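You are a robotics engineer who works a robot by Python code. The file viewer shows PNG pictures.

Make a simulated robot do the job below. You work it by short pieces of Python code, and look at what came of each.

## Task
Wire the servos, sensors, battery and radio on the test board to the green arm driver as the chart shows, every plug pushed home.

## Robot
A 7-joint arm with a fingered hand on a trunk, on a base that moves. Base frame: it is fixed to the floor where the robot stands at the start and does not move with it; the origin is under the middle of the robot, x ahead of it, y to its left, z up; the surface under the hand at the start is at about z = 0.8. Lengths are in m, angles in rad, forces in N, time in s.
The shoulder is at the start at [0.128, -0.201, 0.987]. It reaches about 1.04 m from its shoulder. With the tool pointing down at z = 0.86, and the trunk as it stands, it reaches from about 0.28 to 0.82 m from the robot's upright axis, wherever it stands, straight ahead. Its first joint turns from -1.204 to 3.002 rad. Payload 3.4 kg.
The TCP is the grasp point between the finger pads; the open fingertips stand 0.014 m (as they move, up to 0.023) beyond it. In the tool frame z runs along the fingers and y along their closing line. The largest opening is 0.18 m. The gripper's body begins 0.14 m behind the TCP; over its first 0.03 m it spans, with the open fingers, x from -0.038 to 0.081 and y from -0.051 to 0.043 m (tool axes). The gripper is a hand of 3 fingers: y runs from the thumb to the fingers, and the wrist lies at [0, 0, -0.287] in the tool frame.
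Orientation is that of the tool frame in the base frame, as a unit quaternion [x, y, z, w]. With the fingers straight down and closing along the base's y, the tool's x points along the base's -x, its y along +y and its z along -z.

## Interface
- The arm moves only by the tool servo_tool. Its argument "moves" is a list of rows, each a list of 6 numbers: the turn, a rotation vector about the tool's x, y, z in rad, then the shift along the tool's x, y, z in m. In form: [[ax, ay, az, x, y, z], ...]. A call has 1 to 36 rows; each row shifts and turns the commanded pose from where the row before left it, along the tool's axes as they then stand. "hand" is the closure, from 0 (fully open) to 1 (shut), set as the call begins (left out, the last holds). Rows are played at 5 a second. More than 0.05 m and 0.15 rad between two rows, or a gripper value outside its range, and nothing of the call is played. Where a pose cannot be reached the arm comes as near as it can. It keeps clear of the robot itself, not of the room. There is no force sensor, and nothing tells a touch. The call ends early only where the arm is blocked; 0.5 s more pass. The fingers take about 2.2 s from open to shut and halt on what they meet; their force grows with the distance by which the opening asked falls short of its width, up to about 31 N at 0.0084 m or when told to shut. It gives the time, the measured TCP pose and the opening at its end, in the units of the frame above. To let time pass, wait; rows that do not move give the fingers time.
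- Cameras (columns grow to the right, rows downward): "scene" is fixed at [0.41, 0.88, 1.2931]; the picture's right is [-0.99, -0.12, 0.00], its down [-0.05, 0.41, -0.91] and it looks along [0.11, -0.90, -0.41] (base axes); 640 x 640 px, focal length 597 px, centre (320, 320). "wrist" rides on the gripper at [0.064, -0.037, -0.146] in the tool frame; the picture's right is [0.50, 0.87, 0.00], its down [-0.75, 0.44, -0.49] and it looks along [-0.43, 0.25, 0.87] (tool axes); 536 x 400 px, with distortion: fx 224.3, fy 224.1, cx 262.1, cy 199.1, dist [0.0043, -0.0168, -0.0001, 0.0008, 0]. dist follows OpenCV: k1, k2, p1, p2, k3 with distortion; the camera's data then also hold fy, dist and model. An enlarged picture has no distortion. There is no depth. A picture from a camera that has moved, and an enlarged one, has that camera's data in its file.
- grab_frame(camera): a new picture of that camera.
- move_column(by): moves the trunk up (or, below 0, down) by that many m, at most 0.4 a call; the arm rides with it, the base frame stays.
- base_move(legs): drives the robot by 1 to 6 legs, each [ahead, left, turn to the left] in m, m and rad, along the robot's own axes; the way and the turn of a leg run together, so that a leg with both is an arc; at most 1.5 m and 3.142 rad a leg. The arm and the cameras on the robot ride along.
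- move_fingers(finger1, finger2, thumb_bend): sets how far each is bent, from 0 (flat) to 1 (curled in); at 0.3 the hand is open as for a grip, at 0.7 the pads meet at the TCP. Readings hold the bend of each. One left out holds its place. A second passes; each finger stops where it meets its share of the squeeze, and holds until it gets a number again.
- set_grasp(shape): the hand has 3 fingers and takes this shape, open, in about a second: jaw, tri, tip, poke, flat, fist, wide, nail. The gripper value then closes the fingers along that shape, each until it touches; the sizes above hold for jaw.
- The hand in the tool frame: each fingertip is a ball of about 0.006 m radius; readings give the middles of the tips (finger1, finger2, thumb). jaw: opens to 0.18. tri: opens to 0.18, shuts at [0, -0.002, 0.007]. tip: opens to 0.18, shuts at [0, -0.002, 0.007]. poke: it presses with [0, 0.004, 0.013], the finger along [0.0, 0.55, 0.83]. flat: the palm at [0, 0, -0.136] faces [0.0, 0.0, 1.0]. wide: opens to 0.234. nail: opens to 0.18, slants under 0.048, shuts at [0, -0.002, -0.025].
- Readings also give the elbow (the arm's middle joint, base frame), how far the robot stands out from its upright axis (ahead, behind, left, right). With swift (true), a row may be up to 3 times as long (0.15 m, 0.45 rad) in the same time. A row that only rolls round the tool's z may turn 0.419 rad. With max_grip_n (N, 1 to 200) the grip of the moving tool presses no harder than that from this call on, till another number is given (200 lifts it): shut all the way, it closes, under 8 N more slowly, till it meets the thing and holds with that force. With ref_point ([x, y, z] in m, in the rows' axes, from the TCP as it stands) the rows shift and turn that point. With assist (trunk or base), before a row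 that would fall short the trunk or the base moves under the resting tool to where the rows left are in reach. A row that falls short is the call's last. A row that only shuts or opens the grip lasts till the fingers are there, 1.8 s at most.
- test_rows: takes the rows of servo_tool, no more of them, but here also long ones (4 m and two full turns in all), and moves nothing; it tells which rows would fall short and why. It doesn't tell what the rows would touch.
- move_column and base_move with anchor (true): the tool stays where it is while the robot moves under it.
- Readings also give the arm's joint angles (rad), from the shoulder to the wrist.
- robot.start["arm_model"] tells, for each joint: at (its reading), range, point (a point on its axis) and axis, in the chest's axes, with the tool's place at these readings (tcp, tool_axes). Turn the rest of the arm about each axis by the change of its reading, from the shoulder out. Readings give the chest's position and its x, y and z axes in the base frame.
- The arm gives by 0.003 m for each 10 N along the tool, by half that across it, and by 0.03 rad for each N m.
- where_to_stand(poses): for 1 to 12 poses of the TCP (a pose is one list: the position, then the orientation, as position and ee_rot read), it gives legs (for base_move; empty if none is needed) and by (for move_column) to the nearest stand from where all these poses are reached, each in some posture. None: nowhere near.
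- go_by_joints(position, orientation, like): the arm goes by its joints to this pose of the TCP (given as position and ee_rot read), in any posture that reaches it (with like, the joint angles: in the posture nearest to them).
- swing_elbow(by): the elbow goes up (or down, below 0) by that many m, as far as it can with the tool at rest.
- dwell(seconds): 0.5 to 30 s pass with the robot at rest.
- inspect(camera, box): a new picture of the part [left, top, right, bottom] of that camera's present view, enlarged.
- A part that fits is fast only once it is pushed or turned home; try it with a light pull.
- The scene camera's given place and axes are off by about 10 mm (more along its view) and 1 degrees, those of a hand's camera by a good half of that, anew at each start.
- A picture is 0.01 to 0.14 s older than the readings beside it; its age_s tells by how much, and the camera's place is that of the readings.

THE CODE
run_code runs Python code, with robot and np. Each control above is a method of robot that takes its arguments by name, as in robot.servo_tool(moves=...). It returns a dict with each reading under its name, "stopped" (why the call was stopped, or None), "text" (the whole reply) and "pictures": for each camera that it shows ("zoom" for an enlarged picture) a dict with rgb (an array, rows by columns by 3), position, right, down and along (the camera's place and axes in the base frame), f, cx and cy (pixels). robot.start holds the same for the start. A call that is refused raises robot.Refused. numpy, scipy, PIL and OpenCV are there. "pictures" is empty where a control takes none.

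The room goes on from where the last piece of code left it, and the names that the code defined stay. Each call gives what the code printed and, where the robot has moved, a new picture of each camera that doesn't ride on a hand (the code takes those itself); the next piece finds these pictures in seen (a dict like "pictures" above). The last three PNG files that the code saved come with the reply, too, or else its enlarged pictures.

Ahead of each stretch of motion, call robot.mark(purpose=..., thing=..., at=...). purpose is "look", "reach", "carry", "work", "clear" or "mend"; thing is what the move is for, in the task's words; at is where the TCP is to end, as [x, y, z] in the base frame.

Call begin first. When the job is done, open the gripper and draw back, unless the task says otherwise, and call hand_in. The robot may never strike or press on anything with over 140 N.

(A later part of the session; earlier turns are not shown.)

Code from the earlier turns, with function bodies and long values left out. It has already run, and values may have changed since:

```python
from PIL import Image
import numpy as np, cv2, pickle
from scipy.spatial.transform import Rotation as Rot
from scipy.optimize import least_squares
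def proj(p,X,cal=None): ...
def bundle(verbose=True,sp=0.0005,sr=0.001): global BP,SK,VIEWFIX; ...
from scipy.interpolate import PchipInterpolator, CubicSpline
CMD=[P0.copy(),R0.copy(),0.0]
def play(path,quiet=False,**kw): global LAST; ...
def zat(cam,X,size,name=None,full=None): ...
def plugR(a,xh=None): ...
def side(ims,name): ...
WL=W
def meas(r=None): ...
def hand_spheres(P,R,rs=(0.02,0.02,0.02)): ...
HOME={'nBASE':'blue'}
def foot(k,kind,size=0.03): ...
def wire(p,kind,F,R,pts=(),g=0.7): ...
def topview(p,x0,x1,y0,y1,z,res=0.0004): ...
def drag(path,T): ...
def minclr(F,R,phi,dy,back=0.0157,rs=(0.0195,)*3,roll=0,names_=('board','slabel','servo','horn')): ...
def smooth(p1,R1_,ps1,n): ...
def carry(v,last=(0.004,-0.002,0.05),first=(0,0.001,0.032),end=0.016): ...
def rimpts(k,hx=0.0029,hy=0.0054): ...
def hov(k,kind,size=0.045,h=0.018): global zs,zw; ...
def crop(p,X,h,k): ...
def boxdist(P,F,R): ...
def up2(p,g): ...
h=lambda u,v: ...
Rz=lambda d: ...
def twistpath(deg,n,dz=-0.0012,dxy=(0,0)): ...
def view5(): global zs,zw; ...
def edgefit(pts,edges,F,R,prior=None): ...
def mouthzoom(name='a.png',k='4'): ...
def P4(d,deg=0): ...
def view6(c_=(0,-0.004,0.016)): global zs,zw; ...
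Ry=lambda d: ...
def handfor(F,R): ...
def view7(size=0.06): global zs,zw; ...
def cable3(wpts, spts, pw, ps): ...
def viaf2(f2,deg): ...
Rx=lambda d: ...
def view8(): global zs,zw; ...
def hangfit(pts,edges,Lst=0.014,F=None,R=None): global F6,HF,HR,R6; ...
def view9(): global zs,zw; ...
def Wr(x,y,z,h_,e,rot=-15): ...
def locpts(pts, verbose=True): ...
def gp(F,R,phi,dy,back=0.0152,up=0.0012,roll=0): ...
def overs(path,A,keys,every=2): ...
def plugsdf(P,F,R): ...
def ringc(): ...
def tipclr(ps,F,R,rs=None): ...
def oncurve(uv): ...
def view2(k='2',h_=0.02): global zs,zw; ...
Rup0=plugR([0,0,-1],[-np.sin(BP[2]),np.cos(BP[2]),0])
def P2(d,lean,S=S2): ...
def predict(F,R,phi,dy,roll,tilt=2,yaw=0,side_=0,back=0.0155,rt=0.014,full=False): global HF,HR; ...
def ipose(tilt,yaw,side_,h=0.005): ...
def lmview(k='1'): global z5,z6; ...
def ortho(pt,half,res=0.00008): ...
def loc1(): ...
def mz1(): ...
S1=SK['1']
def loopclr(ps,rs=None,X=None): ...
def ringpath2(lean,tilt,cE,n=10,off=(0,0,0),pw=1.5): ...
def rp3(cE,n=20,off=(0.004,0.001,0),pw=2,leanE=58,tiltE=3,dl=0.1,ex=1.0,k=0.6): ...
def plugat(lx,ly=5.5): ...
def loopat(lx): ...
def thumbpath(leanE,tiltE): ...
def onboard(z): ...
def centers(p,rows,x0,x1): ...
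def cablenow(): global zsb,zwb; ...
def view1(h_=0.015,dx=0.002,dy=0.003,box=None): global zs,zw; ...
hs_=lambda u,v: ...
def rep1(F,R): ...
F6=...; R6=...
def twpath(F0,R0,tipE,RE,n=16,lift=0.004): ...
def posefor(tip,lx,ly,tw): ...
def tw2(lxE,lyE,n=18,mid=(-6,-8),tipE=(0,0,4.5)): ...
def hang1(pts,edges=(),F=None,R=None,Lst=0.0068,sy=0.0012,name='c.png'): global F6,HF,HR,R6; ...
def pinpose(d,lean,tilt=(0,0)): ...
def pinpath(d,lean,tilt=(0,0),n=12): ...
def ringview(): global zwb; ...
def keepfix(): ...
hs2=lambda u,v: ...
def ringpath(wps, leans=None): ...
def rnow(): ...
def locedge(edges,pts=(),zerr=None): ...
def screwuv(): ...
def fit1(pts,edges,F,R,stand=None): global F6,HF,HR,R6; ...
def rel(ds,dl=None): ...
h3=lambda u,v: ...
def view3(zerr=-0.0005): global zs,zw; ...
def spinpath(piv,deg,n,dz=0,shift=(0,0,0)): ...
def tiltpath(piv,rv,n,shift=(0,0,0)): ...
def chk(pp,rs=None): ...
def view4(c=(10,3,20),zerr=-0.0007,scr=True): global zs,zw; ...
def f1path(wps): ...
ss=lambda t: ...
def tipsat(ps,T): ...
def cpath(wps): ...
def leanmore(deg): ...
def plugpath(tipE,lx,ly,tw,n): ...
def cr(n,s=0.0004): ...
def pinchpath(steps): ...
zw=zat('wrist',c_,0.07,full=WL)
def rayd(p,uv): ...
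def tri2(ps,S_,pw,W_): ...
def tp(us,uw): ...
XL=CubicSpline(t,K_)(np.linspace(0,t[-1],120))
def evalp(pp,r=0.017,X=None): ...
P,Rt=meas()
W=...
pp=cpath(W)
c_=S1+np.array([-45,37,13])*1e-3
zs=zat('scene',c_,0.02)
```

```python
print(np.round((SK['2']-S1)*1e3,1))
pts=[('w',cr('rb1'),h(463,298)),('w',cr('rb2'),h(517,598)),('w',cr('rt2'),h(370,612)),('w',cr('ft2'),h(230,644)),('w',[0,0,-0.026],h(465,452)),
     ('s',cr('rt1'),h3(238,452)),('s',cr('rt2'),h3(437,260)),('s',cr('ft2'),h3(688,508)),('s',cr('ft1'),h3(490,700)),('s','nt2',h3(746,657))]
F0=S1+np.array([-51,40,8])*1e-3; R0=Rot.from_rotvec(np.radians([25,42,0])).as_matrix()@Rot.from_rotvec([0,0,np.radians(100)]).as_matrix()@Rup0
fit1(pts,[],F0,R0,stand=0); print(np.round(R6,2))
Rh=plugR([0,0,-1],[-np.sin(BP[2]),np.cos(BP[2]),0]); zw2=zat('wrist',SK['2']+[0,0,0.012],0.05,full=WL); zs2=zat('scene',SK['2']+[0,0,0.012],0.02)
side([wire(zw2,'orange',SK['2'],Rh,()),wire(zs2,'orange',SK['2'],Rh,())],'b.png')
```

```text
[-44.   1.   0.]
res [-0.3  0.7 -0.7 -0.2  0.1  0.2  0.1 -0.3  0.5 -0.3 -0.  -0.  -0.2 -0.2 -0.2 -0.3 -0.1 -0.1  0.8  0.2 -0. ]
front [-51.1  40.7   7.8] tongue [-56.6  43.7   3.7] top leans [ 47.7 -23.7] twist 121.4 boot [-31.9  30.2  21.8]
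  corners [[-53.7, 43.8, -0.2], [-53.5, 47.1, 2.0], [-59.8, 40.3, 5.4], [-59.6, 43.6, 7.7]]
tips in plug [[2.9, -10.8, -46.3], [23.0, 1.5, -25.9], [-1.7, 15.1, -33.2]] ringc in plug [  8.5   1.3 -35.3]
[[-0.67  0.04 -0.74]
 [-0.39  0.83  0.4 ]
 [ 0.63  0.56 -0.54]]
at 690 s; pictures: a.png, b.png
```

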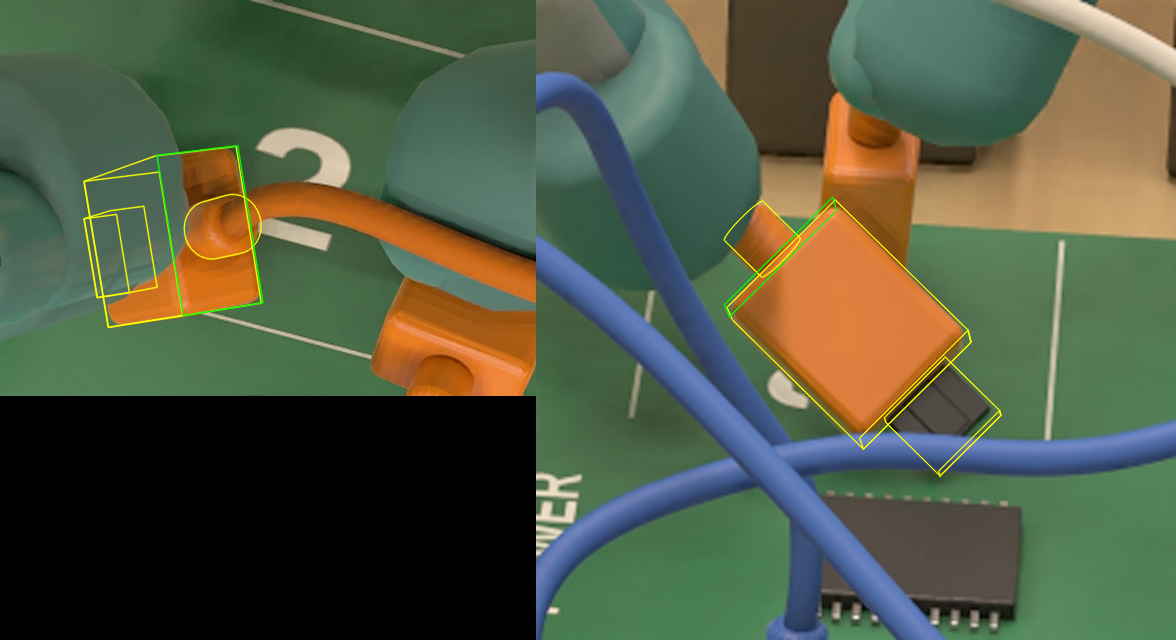

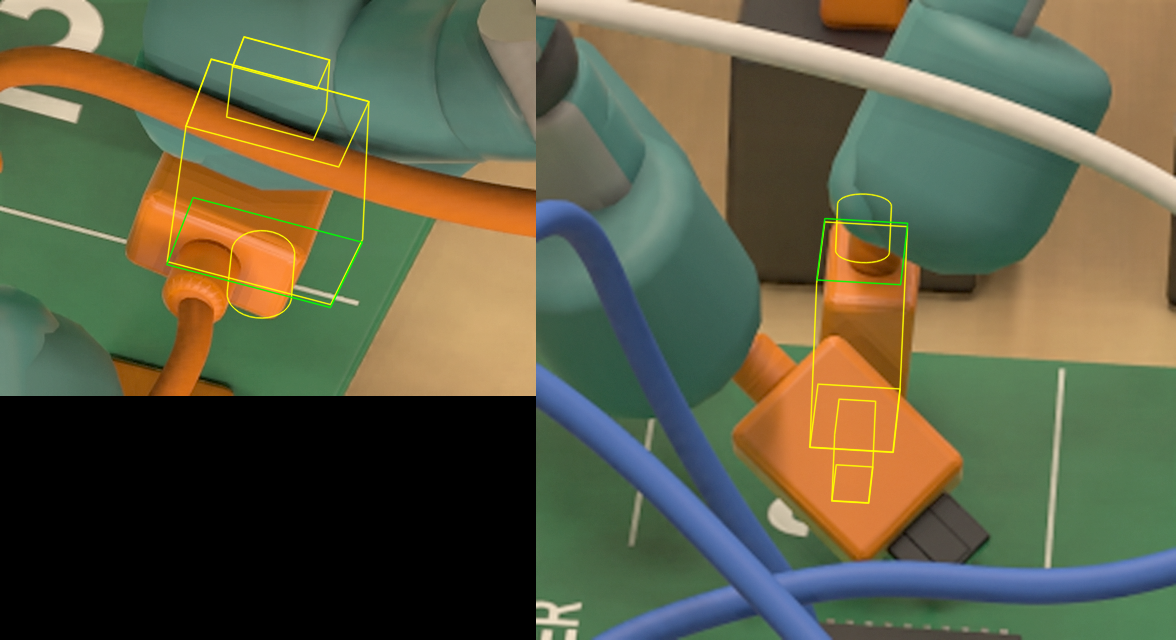

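```python
print(HOME); print({k:np.round((SK[k]-S1)*1e3).tolist() for k in SK})
ims=[foot(k,HOME[k]) for k in HOME]; 
while len(ims)%5: ims.append(np.zeros_like(ims[0]))
Image.fromarray(np.vstack([np.hstack([cv2.resize(i,(300,300),interpolation=cv2.INTER_AREA) for i in ims[j:j+5]]) for j in range(0,len(ims),5)])).save('a.png')
zsL=zat('scene',S1+[-0.025,0.0,0.055],0.13); zwL=zat('wrist',S1+[-0.015,0.0,0.05],0.13,full=WL)
Image.fromarray(up2(zsL,0.7)).save('b.png'); Image.fromarray(up2(zwL,0.7)).save('c.png')
```

```text
{'nBASE': 'blue', 'B': 'blue', 'nSH': 'blue', 'D': 'blue', 'A': 'blue', 'nEL': 'blue', 'nWR': 'blue', 'C': 'blue', 'batt': 'red', 'POWER': 'red', 'radio': 'white', 'RADIO': 'white', 'sBASE': 'orange', '3': 'orange', 'sSH': 'orange', 'sEL': 'orange', '4': 'orange', 'sWR': 'orange', '2': 'orange'}
{'1': [0.0, 0.0, 0.0], '2': [-44.0, 1.0, 0.0], '3': [-88.0, 2.0, 0.0], '4': [-132.0, 3.0, 0.0], 'A': [3.0, 128.0, 0.0], 'B': [-41.0, 129.0, 0.0], 'C': [-85.0, 130.0, 0.0], 'D': [-129.0, 131.0, 0.0], 'POWER': [2.0, 64.0, 0.0], 'RADIO': [-94.0, 66.0, 0.0], 'sBASE': [10.0, -96.0, 8.0], 'nBASE': [17.0, 224.0, -2.0], 'sSH': [-42.0, -95.0, 8.0], 'nSH': [-35.0, 225.0, -2.0], 'sEL': [-94.0, -94.0, 8.0], 'nEL': [-87.0, 226.0, -2.0], 'sWR': [-146.0, -93.0, 8.0], 'nWR': [-139.0, 227.0, -2.0], 'batt': [72.0, 152.0, 4.0], 'radio': [68.0, 12.0, -0.0]}
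at 690 s; pictures: a.png, b.png, c.png
```

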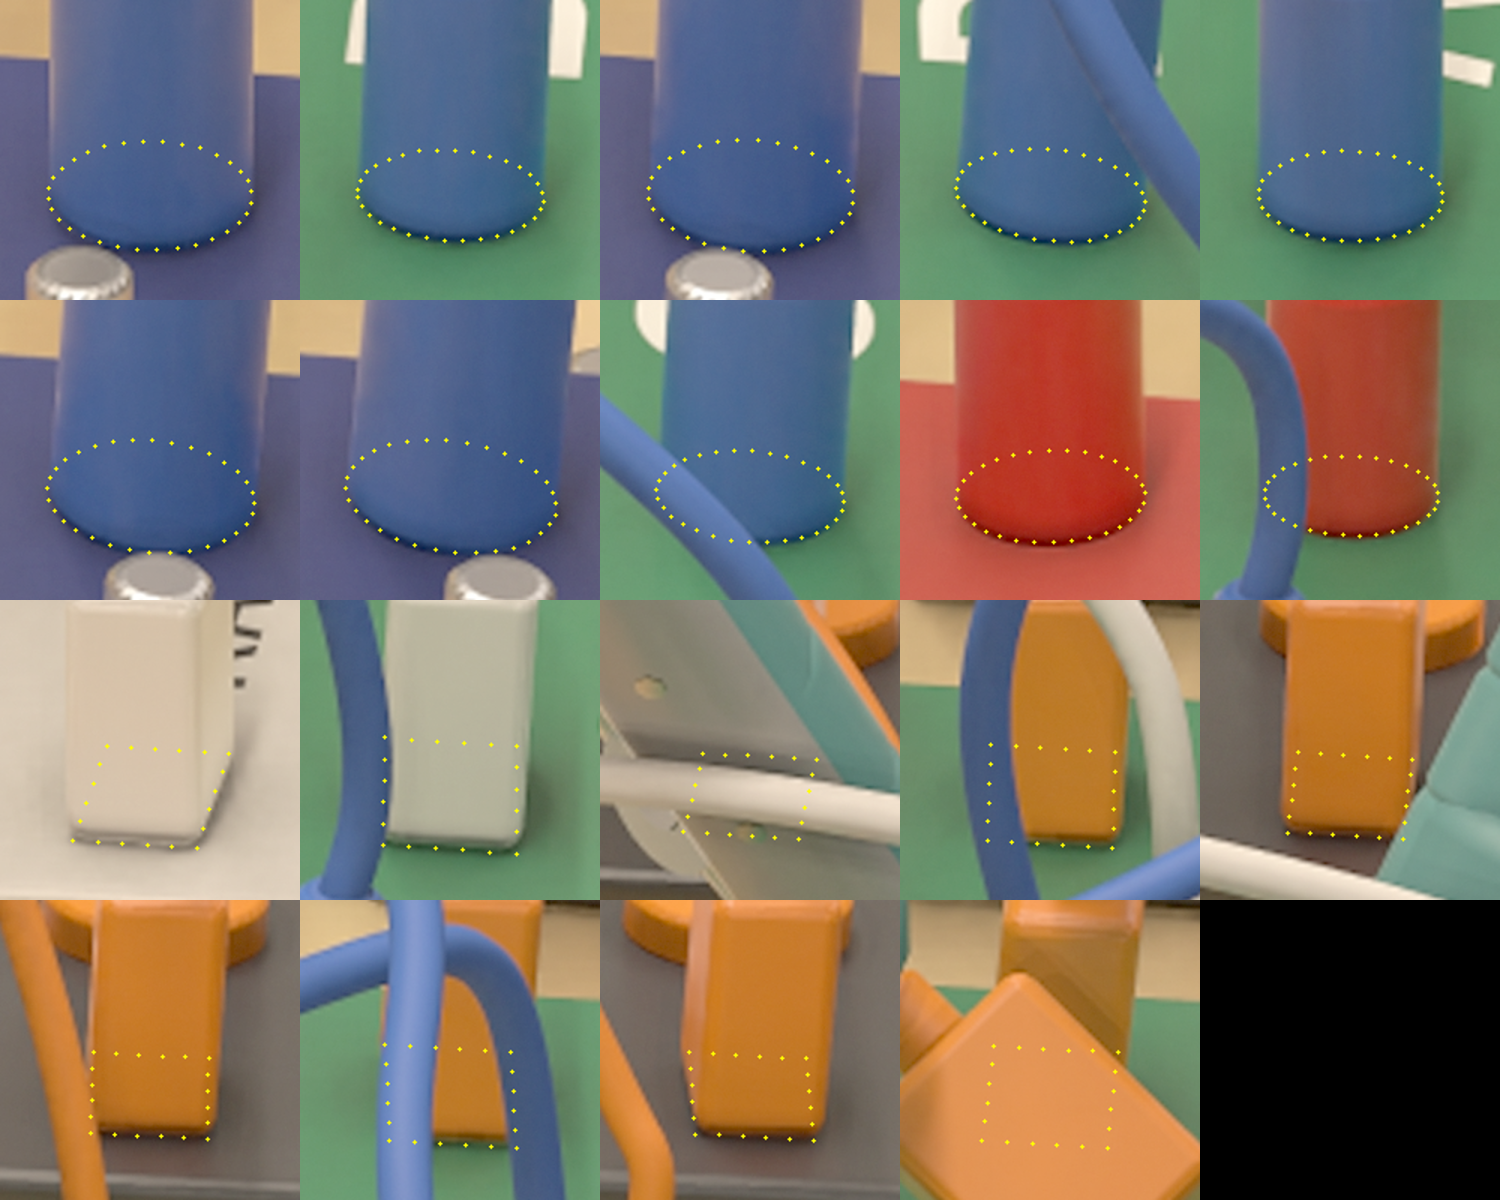

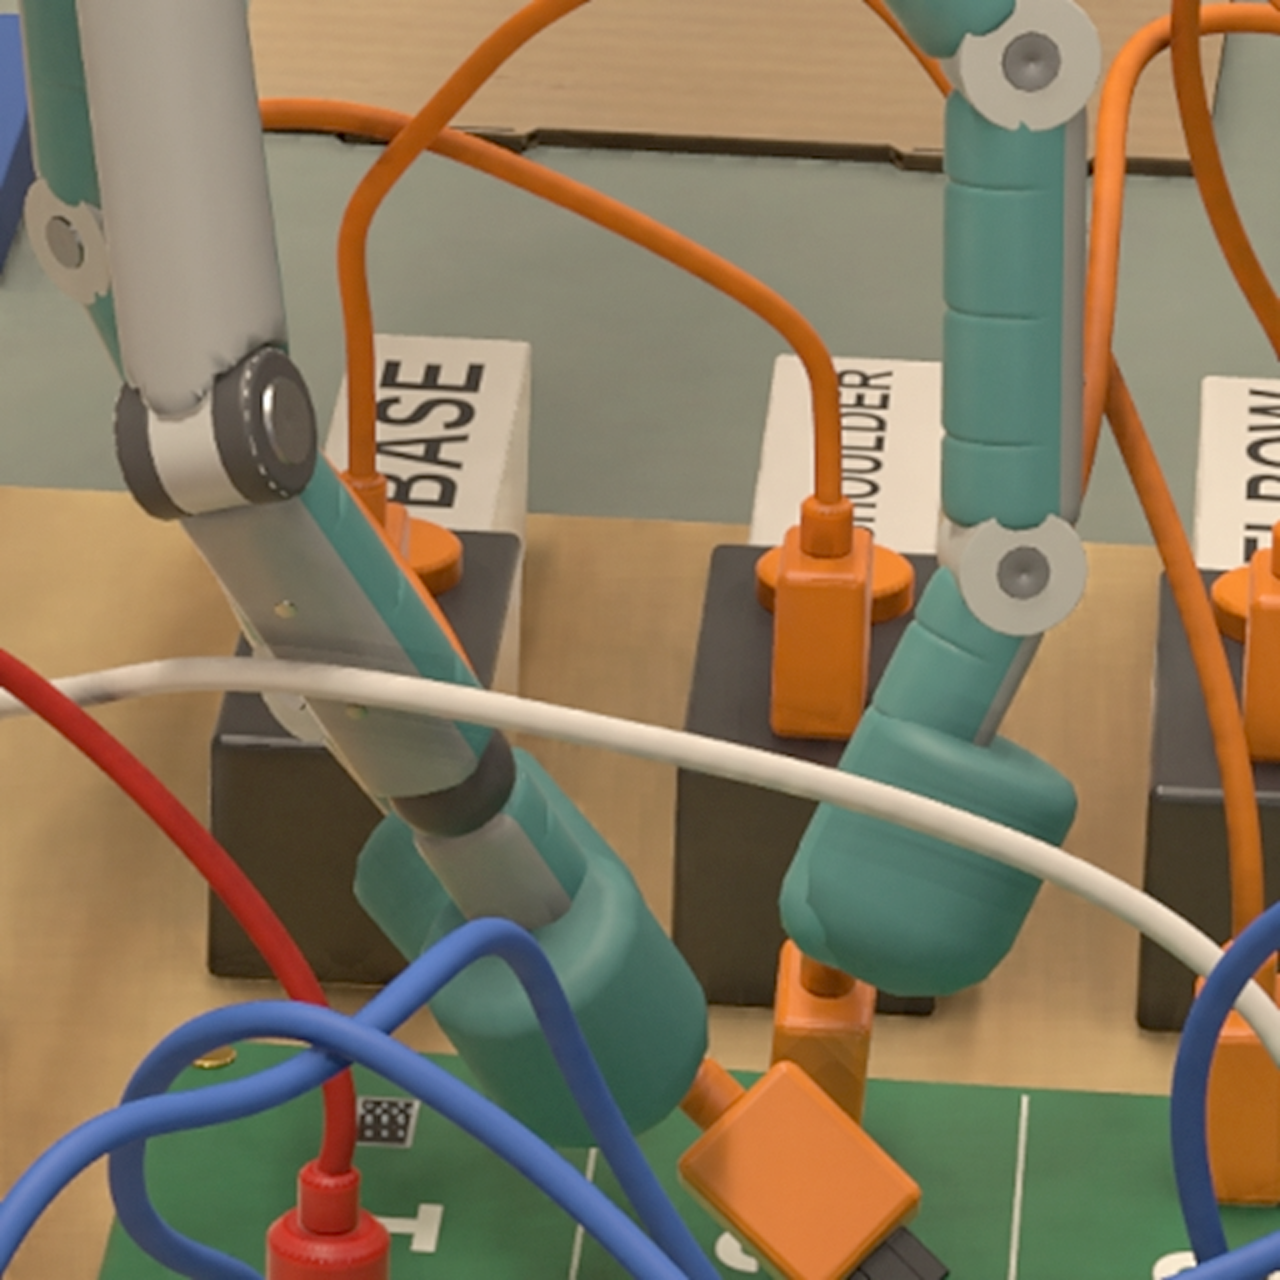

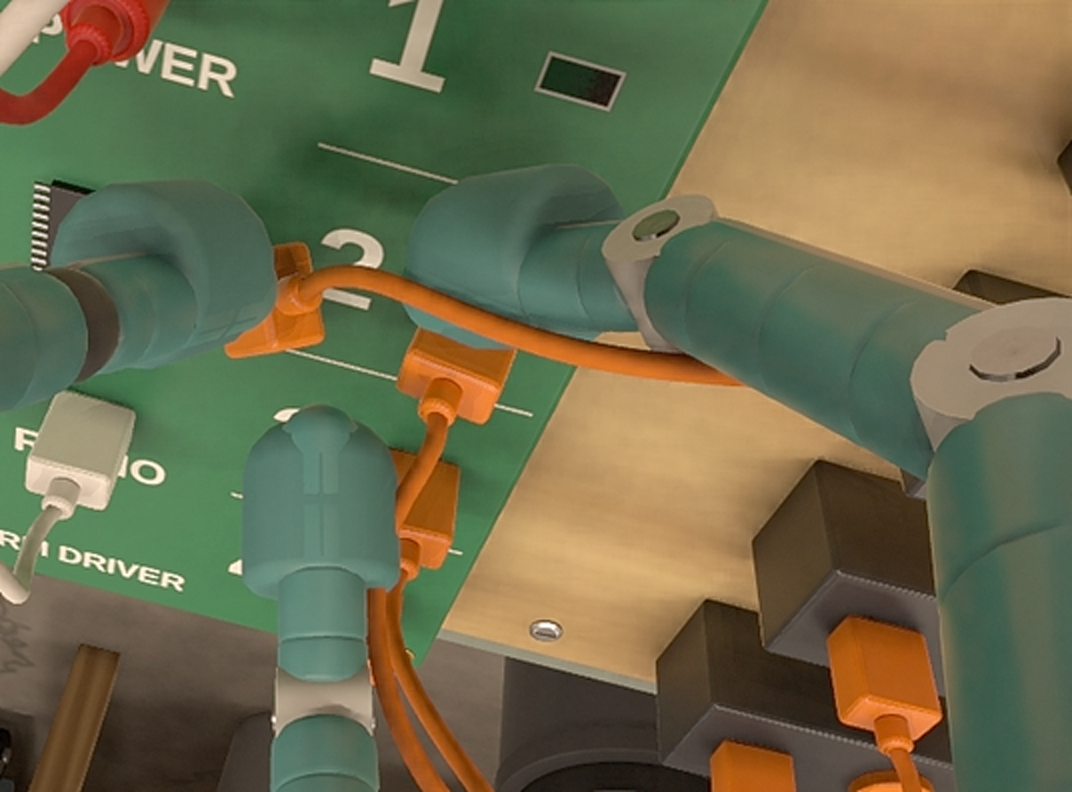

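```python
Bt=F6-0.026*R6[:,2]; d=-R6[:,2]; W_=np.array([(470,445),(520,410),(600,397),(700,418),(800,460),(900,505),(1000,545)])/2
t=np.r_[0,np.cumsum(np.linalg.norm(np.diff(W_,axis=0),axis=1))]; Wd=CubicSpline(t,W_)(np.linspace(0,t[-1],300))
def res(x):
    X=np.r_[[Bt],x.reshape(-1,3)]; D=np.diff(X,axis=0); l=np.linalg.norm(D,axis=1); T=np.r_[[d],D/l[:,None]]; U=proj(zw,X[1:])
    return np.r_[(l-0.004)/0.0001,np.diff(T,axis=0).ravel()*5,np.diff(T,2,axis=0).ravel()*15,np.linalg.norm(U[:,None]-Wd[None],axis=2).min(1)/4]
Xc=least_squares(res,(Bt+np.outer(np.arange(1,9)*0.004,d)).ravel(),x_scale=0.001).x.reshape(-1,3); print(np.round((Xc-S1)*1e3,1).tolist())
P,Rt=meas(); print('centre',np.round((P+Rt@[0,0,0.007]-S1)*1e3,1))
```

```text
[[-28.7, 29.2, 24.1], [-25.6, 28.6, 26.5], [-22.6, 28.2, 29.1], [-19.8, 28.0, 32.0], [-17.1, 27.8, 34.9], [-14.6, 27.7, 38.0], [-12.0, 27.8, 41.1], [-9.5, 27.9, 44.2]]
centre [-30.   24.7  32.7]
at 690 s; pictures: none, as the robot has not moved
```

```python
Wp=np.array([(300,290),(325,277),(365,277),(420,298),(500,332),(600,358),(700,376),(745,380)])/2
Xf=tri2(zsL,np.array([(462,668),(415,590),(375,530),(340,485)])/2,zwL,Wp); print()
t=np.r_[0,np.cumsum(np.linalg.norm(np.diff(Wp,axis=0),axis=1))]; Wd2=CubicSpline(t,Wp)(np.linspace(0,t[-1],300))
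def res(x):
    L=x[-1]; X=np.r_[[Bt],x[:-1].reshape(-1,3),[Xf[1]]]; D=np.diff(X,axis=0); l=np.linalg.norm(D,axis=1); T=np.r_[[d],D/l[:,None]]; U=proj(zwL,X[1:])
    return np.r_[(l-L)/0.0001,np.diff(T,axis=0).ravel()*5,np.diff(T,2,axis=0).ravel()*10,np.linalg.norm(U[:,None]-Wd2[None],axis=2).min(1)/1.5]
n=14; s=least_squares(res,np.r_[np.linspace(Bt,Xf[1],n+1)[1:-1].ravel(),np.linalg.norm(Xf[1]-Bt)/n],x_scale=0.001); Xc=s.x[:-1].reshape(-1,3); print(s.x[-1],np.round((Xc-S1)*1e3,1).tolist())
```

```text
[-7. -3. 50.] 0.0; [ -1. -10.  56.] 0.0; [  3. -15.  60.] 0.0; [  7. -16.  65.] 0.6; 
0.004446872173049753 [[-28.2, 28.6, 23.8], [-24.7, 26.7, 25.7], [-21.7, 24.3, 28.0], [-19.3, 21.6, 30.6], [-17.5, 18.6, 33.3], [-16.0, 15.4, 36.1], [-14.7, 12.1, 38.7], [-13.4, 8.8, 41.3], [-11.9, 5.4, 43.8], [-10.1, 2.1, 46.2], [-8.1, -1.1, 48.6], [-6.0, -4.2, 51.0], [-3.7, -7.1, 53.4]]
at 690 s; pictures: none, as the robot has not moved
```

```python
pp=cpath([((-27.5,24.8,31.2),72,18.5,-5.5),((-24,25,28.8),72,18.5,-5.5),((-22.8,25,27.6),72,18.5,-5.5)]); chk(pp)
robot.mark(purpose='reach',thing='lead of the orange plug for socket 1',at=pp[-1][0].tolist())
play(pp,max_grip_n=5); view4((-30,28,20),scr=False); ringview()
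```

```text
0.0 every row is in reach {'lead red': (-1.1, 'f2.1', 2), 'lead o4': (6.8, 'f1.1', 2), 'plug 2': (10.6, 'f1.0', 2)}
t 690.7 stop None p [ 0.4435 -0.0425  0.8696] err mm [1.  0.6 0.5] (read [ 2.5  0.2 -0. ] ) mrad [-2.  -2.9  5. ] q [ 2.3   0.4  -1.81  1.29 -0.9   1.58 -0.01]
   bend [0.65, 0.66, 0.66] tips [[14.7, 8.7, 6.4], [-14.2, 7.9, 7.0], [0.0, -16.7, 6.5]]
tips [[-11.9, 12.1, 24.4], [-37.8, 21.2, 33.3], [-17.5, 40.5, 28.9]]
at 691 s; pictures: scene, a.png, b.png, c.png
```

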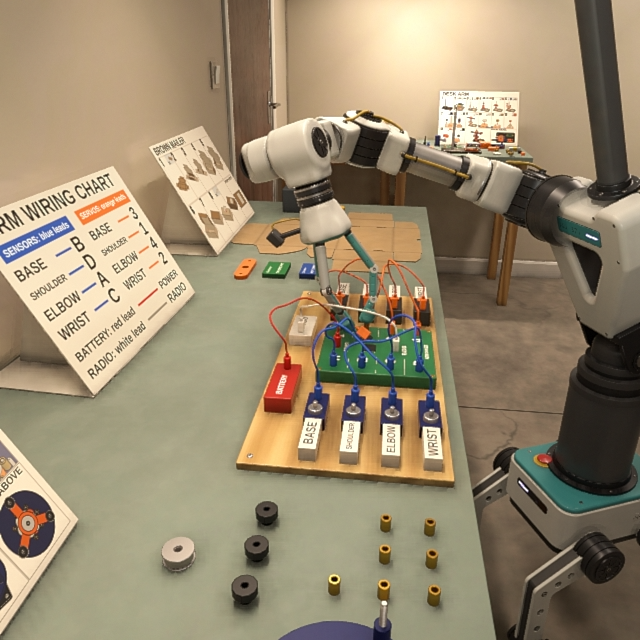

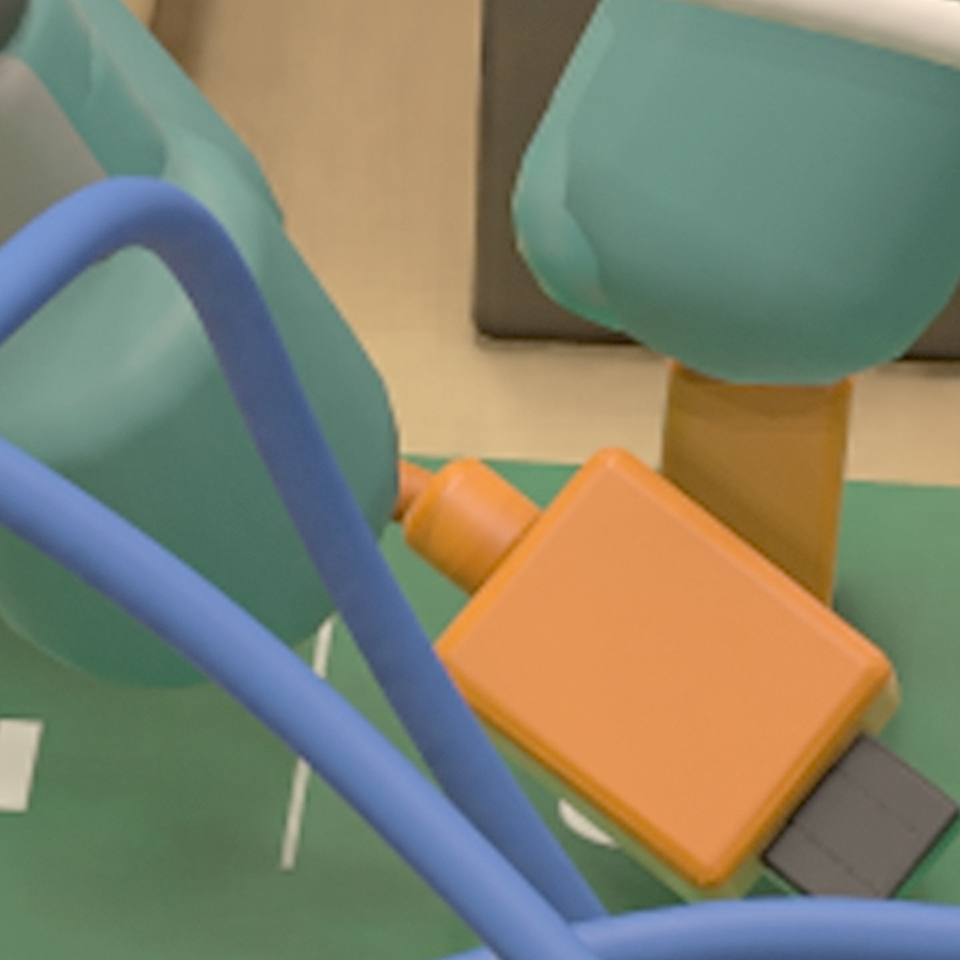

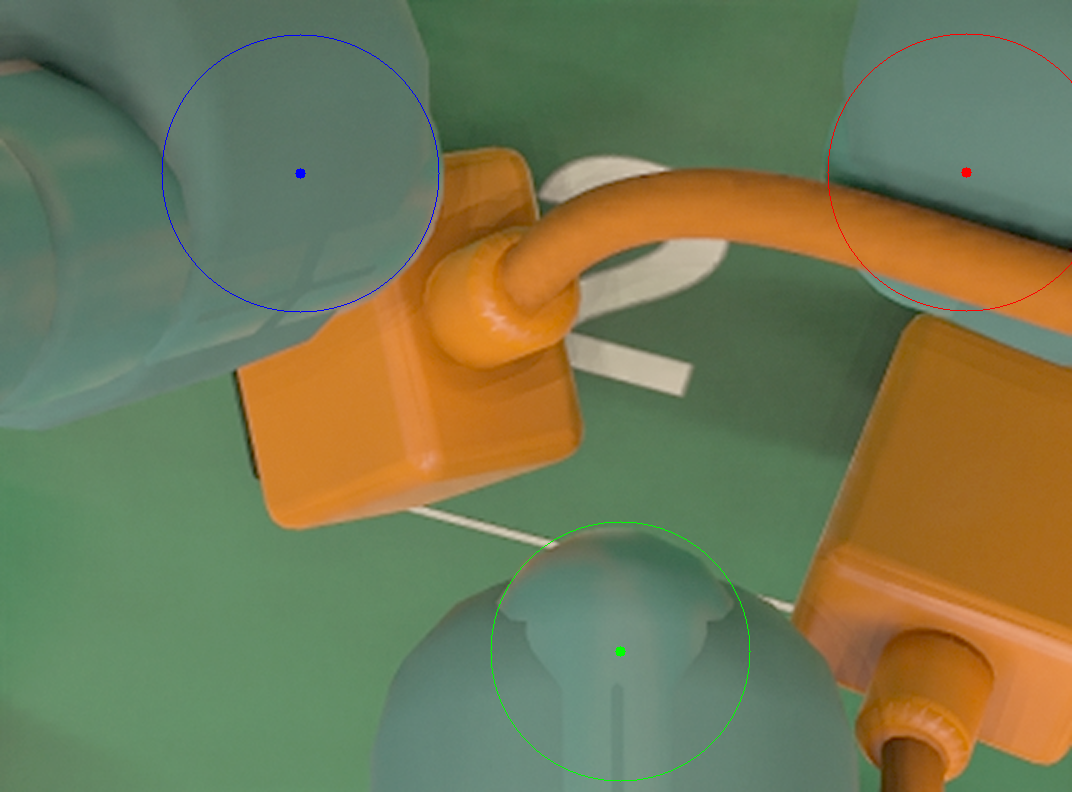

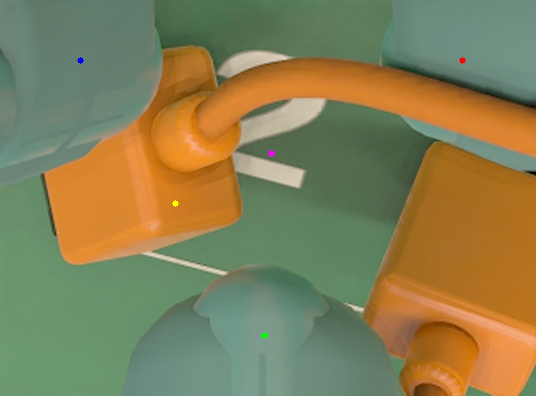

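```python
pp=cpath([((-19,22.8,26.8),72,18.5,-5.5),((-15.3,21.5,26.0),72,18.5,-5.5)]); chk(pp,(0.012,)*3)
robot.mark(purpose='reach',thing='lead of the orange plug for socket 1',at=pp[-1][0].tolist())
play(pp,hand=0.94,max_grip_n=9); view4((-28,26,20),scr=False); ringview()
```

```text
0.0 every row is in reach {'plug 2': (11.2, 'f1.0', 0), 'lead red': (0.3, 'f2.1', 1), 'lead o4': (6.8, 'f1.1', 0)}
t 691.7 stop None p [ 0.4524 -0.0463  0.8666] err mm [ 2.5 -0.1  0. ] (read [ 2.6  0.9 -0.4] ) mrad [-2.3 -1.8  4.1] q [ 2.29  0.4  -1.81  1.28 -0.91  1.59 -0.02]
   bend [0.67, 0.68, 0.67] tips [[10.6, 6.1, 6.9], [-9.4, 6.3, 7.2], [0.0, -11.3, 6.6]]
tips [[-6.1, 11.9, 22.2], [-24.2, 17.6, 28.5], [-10.3, 31.6, 25.8]]
at 692 s; pictures: scene, a.png, b.png, c.png
```

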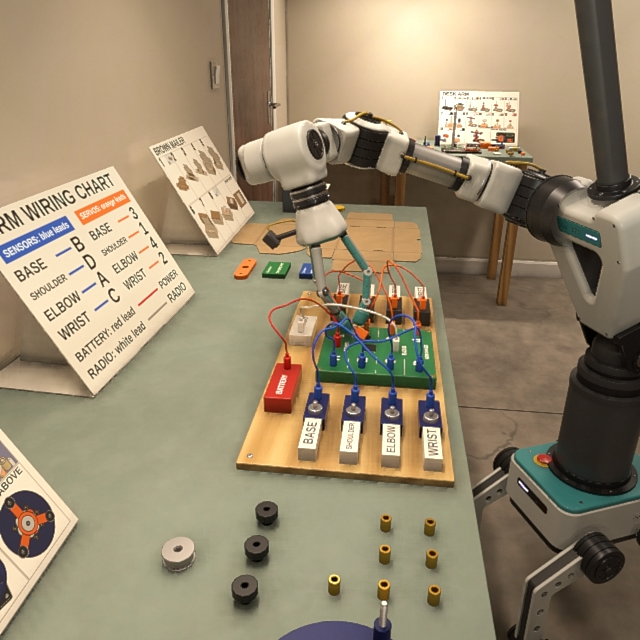

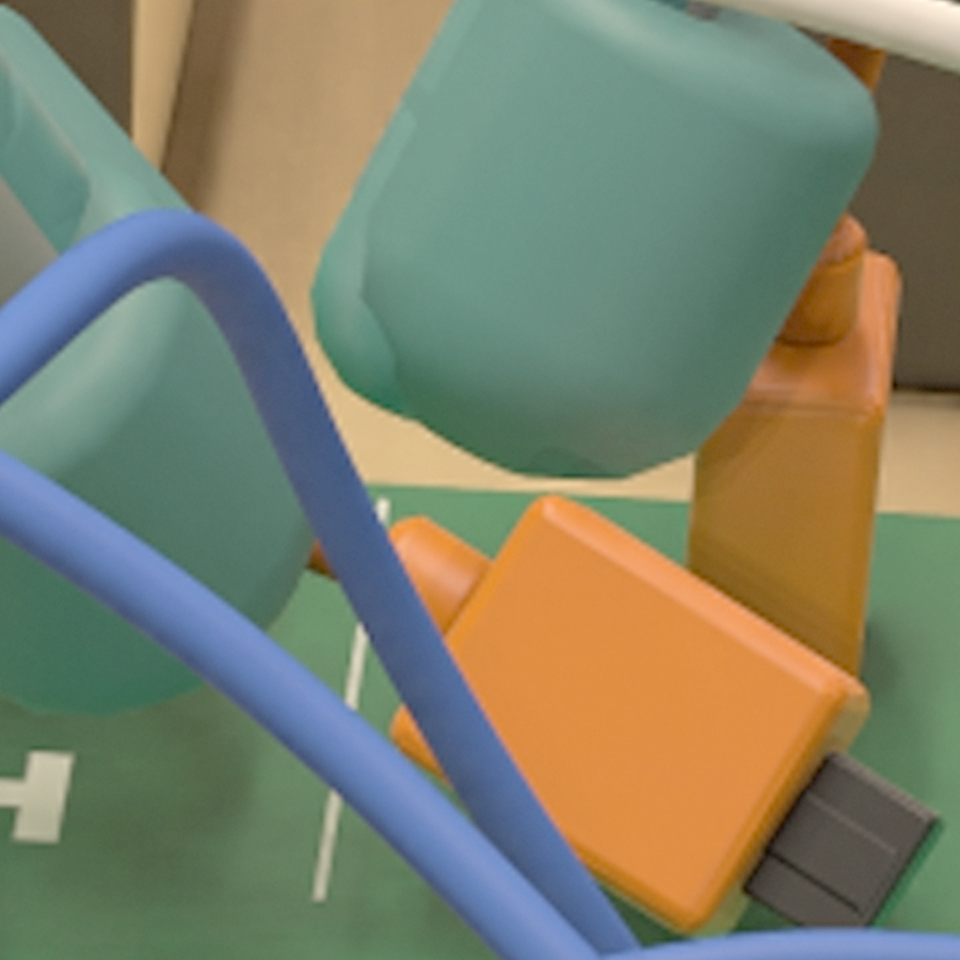

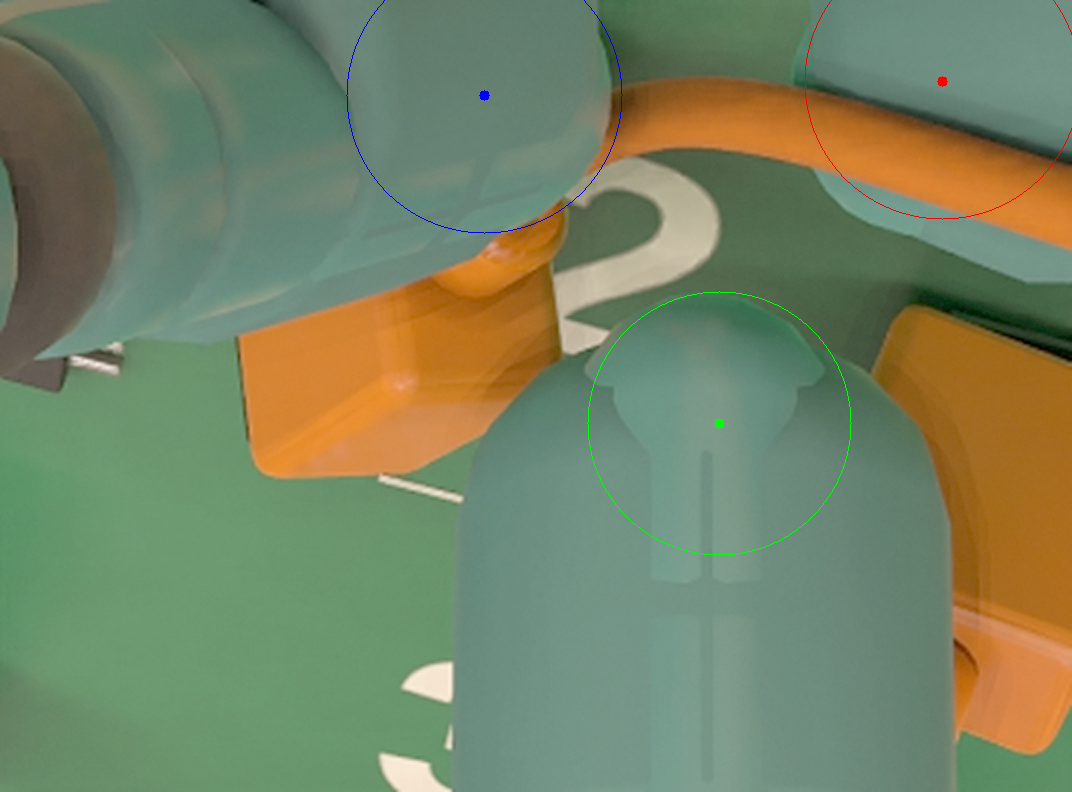

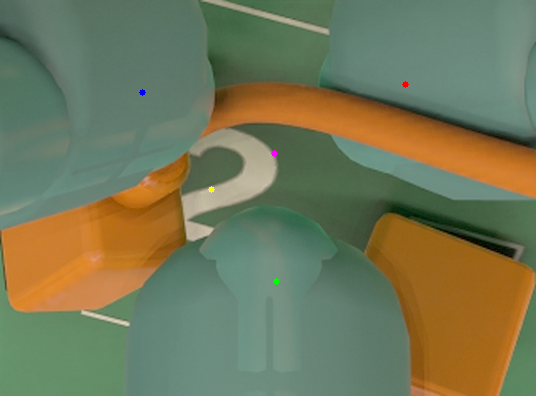

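```python
zw_,zs_=zw,zs
zw=zat('wrist',SK['2']+[0,0.003,0.012],0.05,full=WL); zs=zat('scene',SK['2']+[0,0.003,0.014],0.02)
Image.fromarray(up2(zs,0.55)[160:1120,160:1120]).save('a.png'); Image.fromarray(up2(zw,0.55)).save('b.png')
print([np.round(proj(zw,q)*2) for q in rimpts('2',0.0032,0.0057)])
```

```text
[array([497., 246.]), array([530., 157.]), array([757., 218.]), array([719., 305.])]
at 692 s; pictures: a.png, b.png
```

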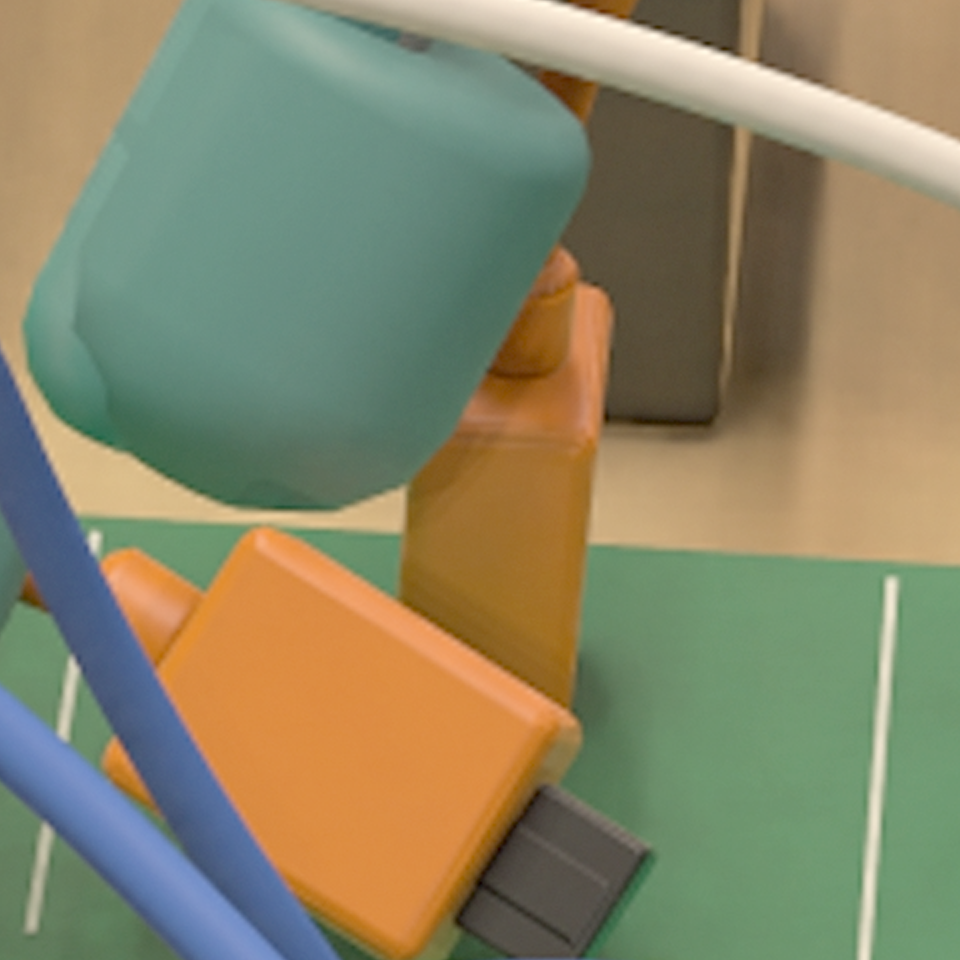

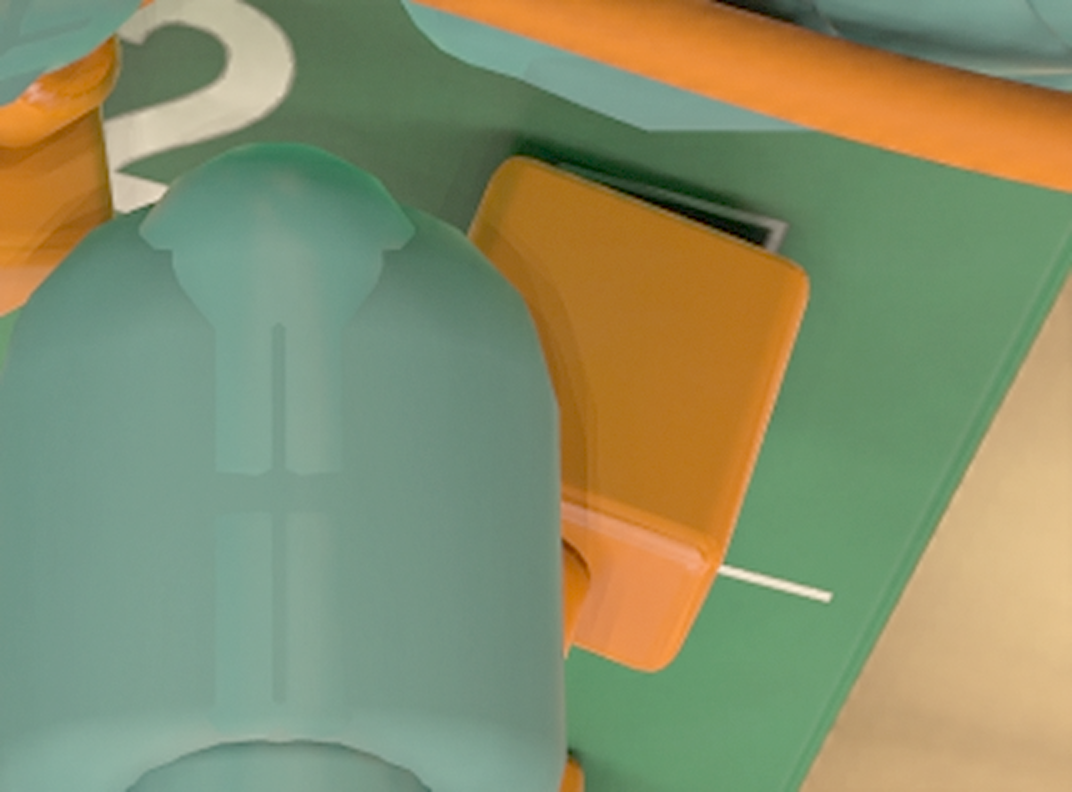

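```python
Q2=rimpts('2',0.0032,0.0057); locedge([(zw,Q2[1],Q2[2],h(620,177))],[(zw,Q2[2],h(787,222))],zerr=-0.0003)
R180=Rot.from_rotvec([0,0,np.pi]).as_matrix()@Rup0
pts=[('w',cr('fb1'),h(512,159)),('w',cr('fb2'),h(805,278)),('w',cr('rb2'),h(712,556)),('w',cr('rt2'),h(664,668)),('s',cr('rt1'),h3(590,445)),('s',cr('rt2'),h3(606,294))]
F2_,R2_=edgefit(pts,[('s','rb1','fb1',h3(402,550)),('s','rt1','ft1',h3(578,650))],SK['2']+[0,0.001,0.002],R180)
print(np.round((F2_-SK['2'])*1e3,1),np.round(-np.degrees(np.arcsin(R2_[:2,2])),1)); rep1(F2_+S1-SK['2'],R2_); zw,zs=zw_,zs_
```

```text
fix [-1.1 -0.2  0.5  0.1 -1.4 -0.1] [-0.02 -0.02 -0.01  0.03] true err [ 2.   1.2 -0.2]
res [ 0.2  0.5 -0.2  0.  -0.   0.4  0.  -0.5 -0.3 -0.  -0.2  0.3  1.2 -0.5]
[-0.6  0.4  1.3] [-3.3  8.2]
front [-0.6  0.4  1.3] tongue [-0.2 -0.7 -6.1] top leans [-3.3  8.2] twist 179.4 boot [-2.1  4.1 27. ]
  corners [[1.9, 3.7, -6.6], [-2.1, 3.8, -6.9], [1.6, -5.2, -5.4], [-2.4, -5.1, -5.6]]
at 692 s; pictures: a.png
```

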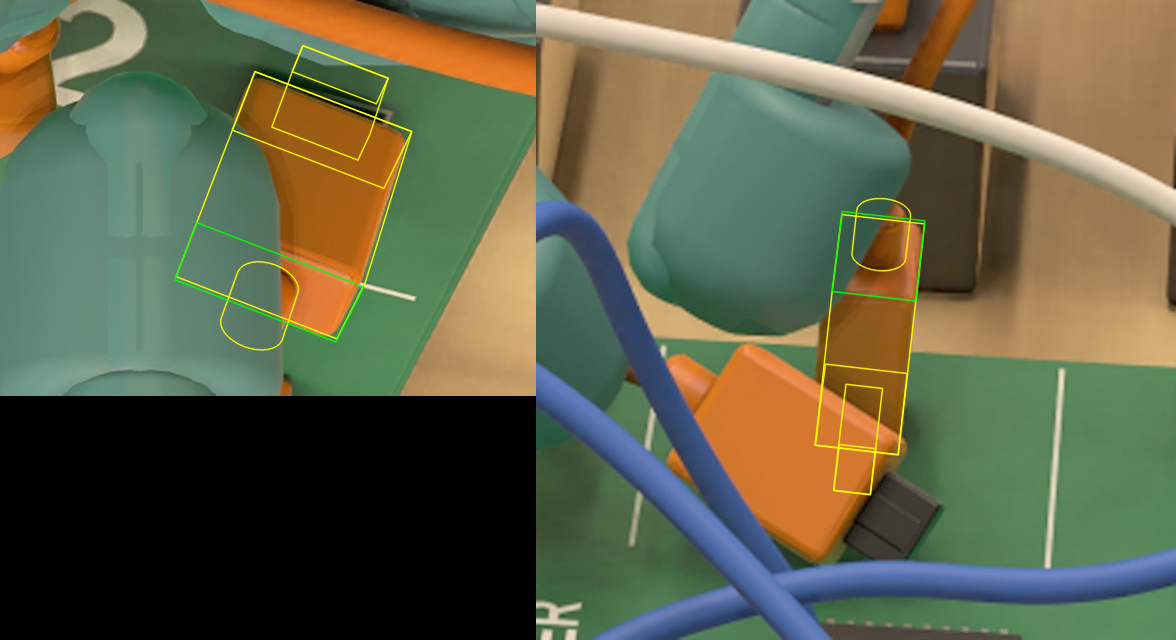

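```python
pp=rel([(2.0,0.2,-1.6),(2.6,0.3,-2.2),(2.6,0.3,-2.2)])
robot.mark(purpose='reach',thing='lead of the orange plug for socket 1',at=pp[-1][0].tolist())
play(pp,hand=1.0,max_grip_n=6); view4((-24,24,18),scr=False); ringview()
```

```text
t 693.0 stop None p [ 0.4531 -0.0455  0.8646] err mm [0.6 0.4 0.2] (read [ 1.4  0.5 -0.8] ) mrad [-0.4 -1.8  2.9] q [ 2.28  0.4  -1.82  1.28 -0.91  1.59 -0.03]
   bend [0.7, 0.7, 0.7] tips [[4.5, 4.2, 8.7], [-4.6, 3.6, 9.3], [-0.4, -4.7, 9.5]]
tips [[-10.9, 16.6, 20.5], [-19.1, 19.8, 22.9], [-12.8, 26.5, 21.3]]
at 693 s; pictures: scene, a.png, b.png, c.png
```

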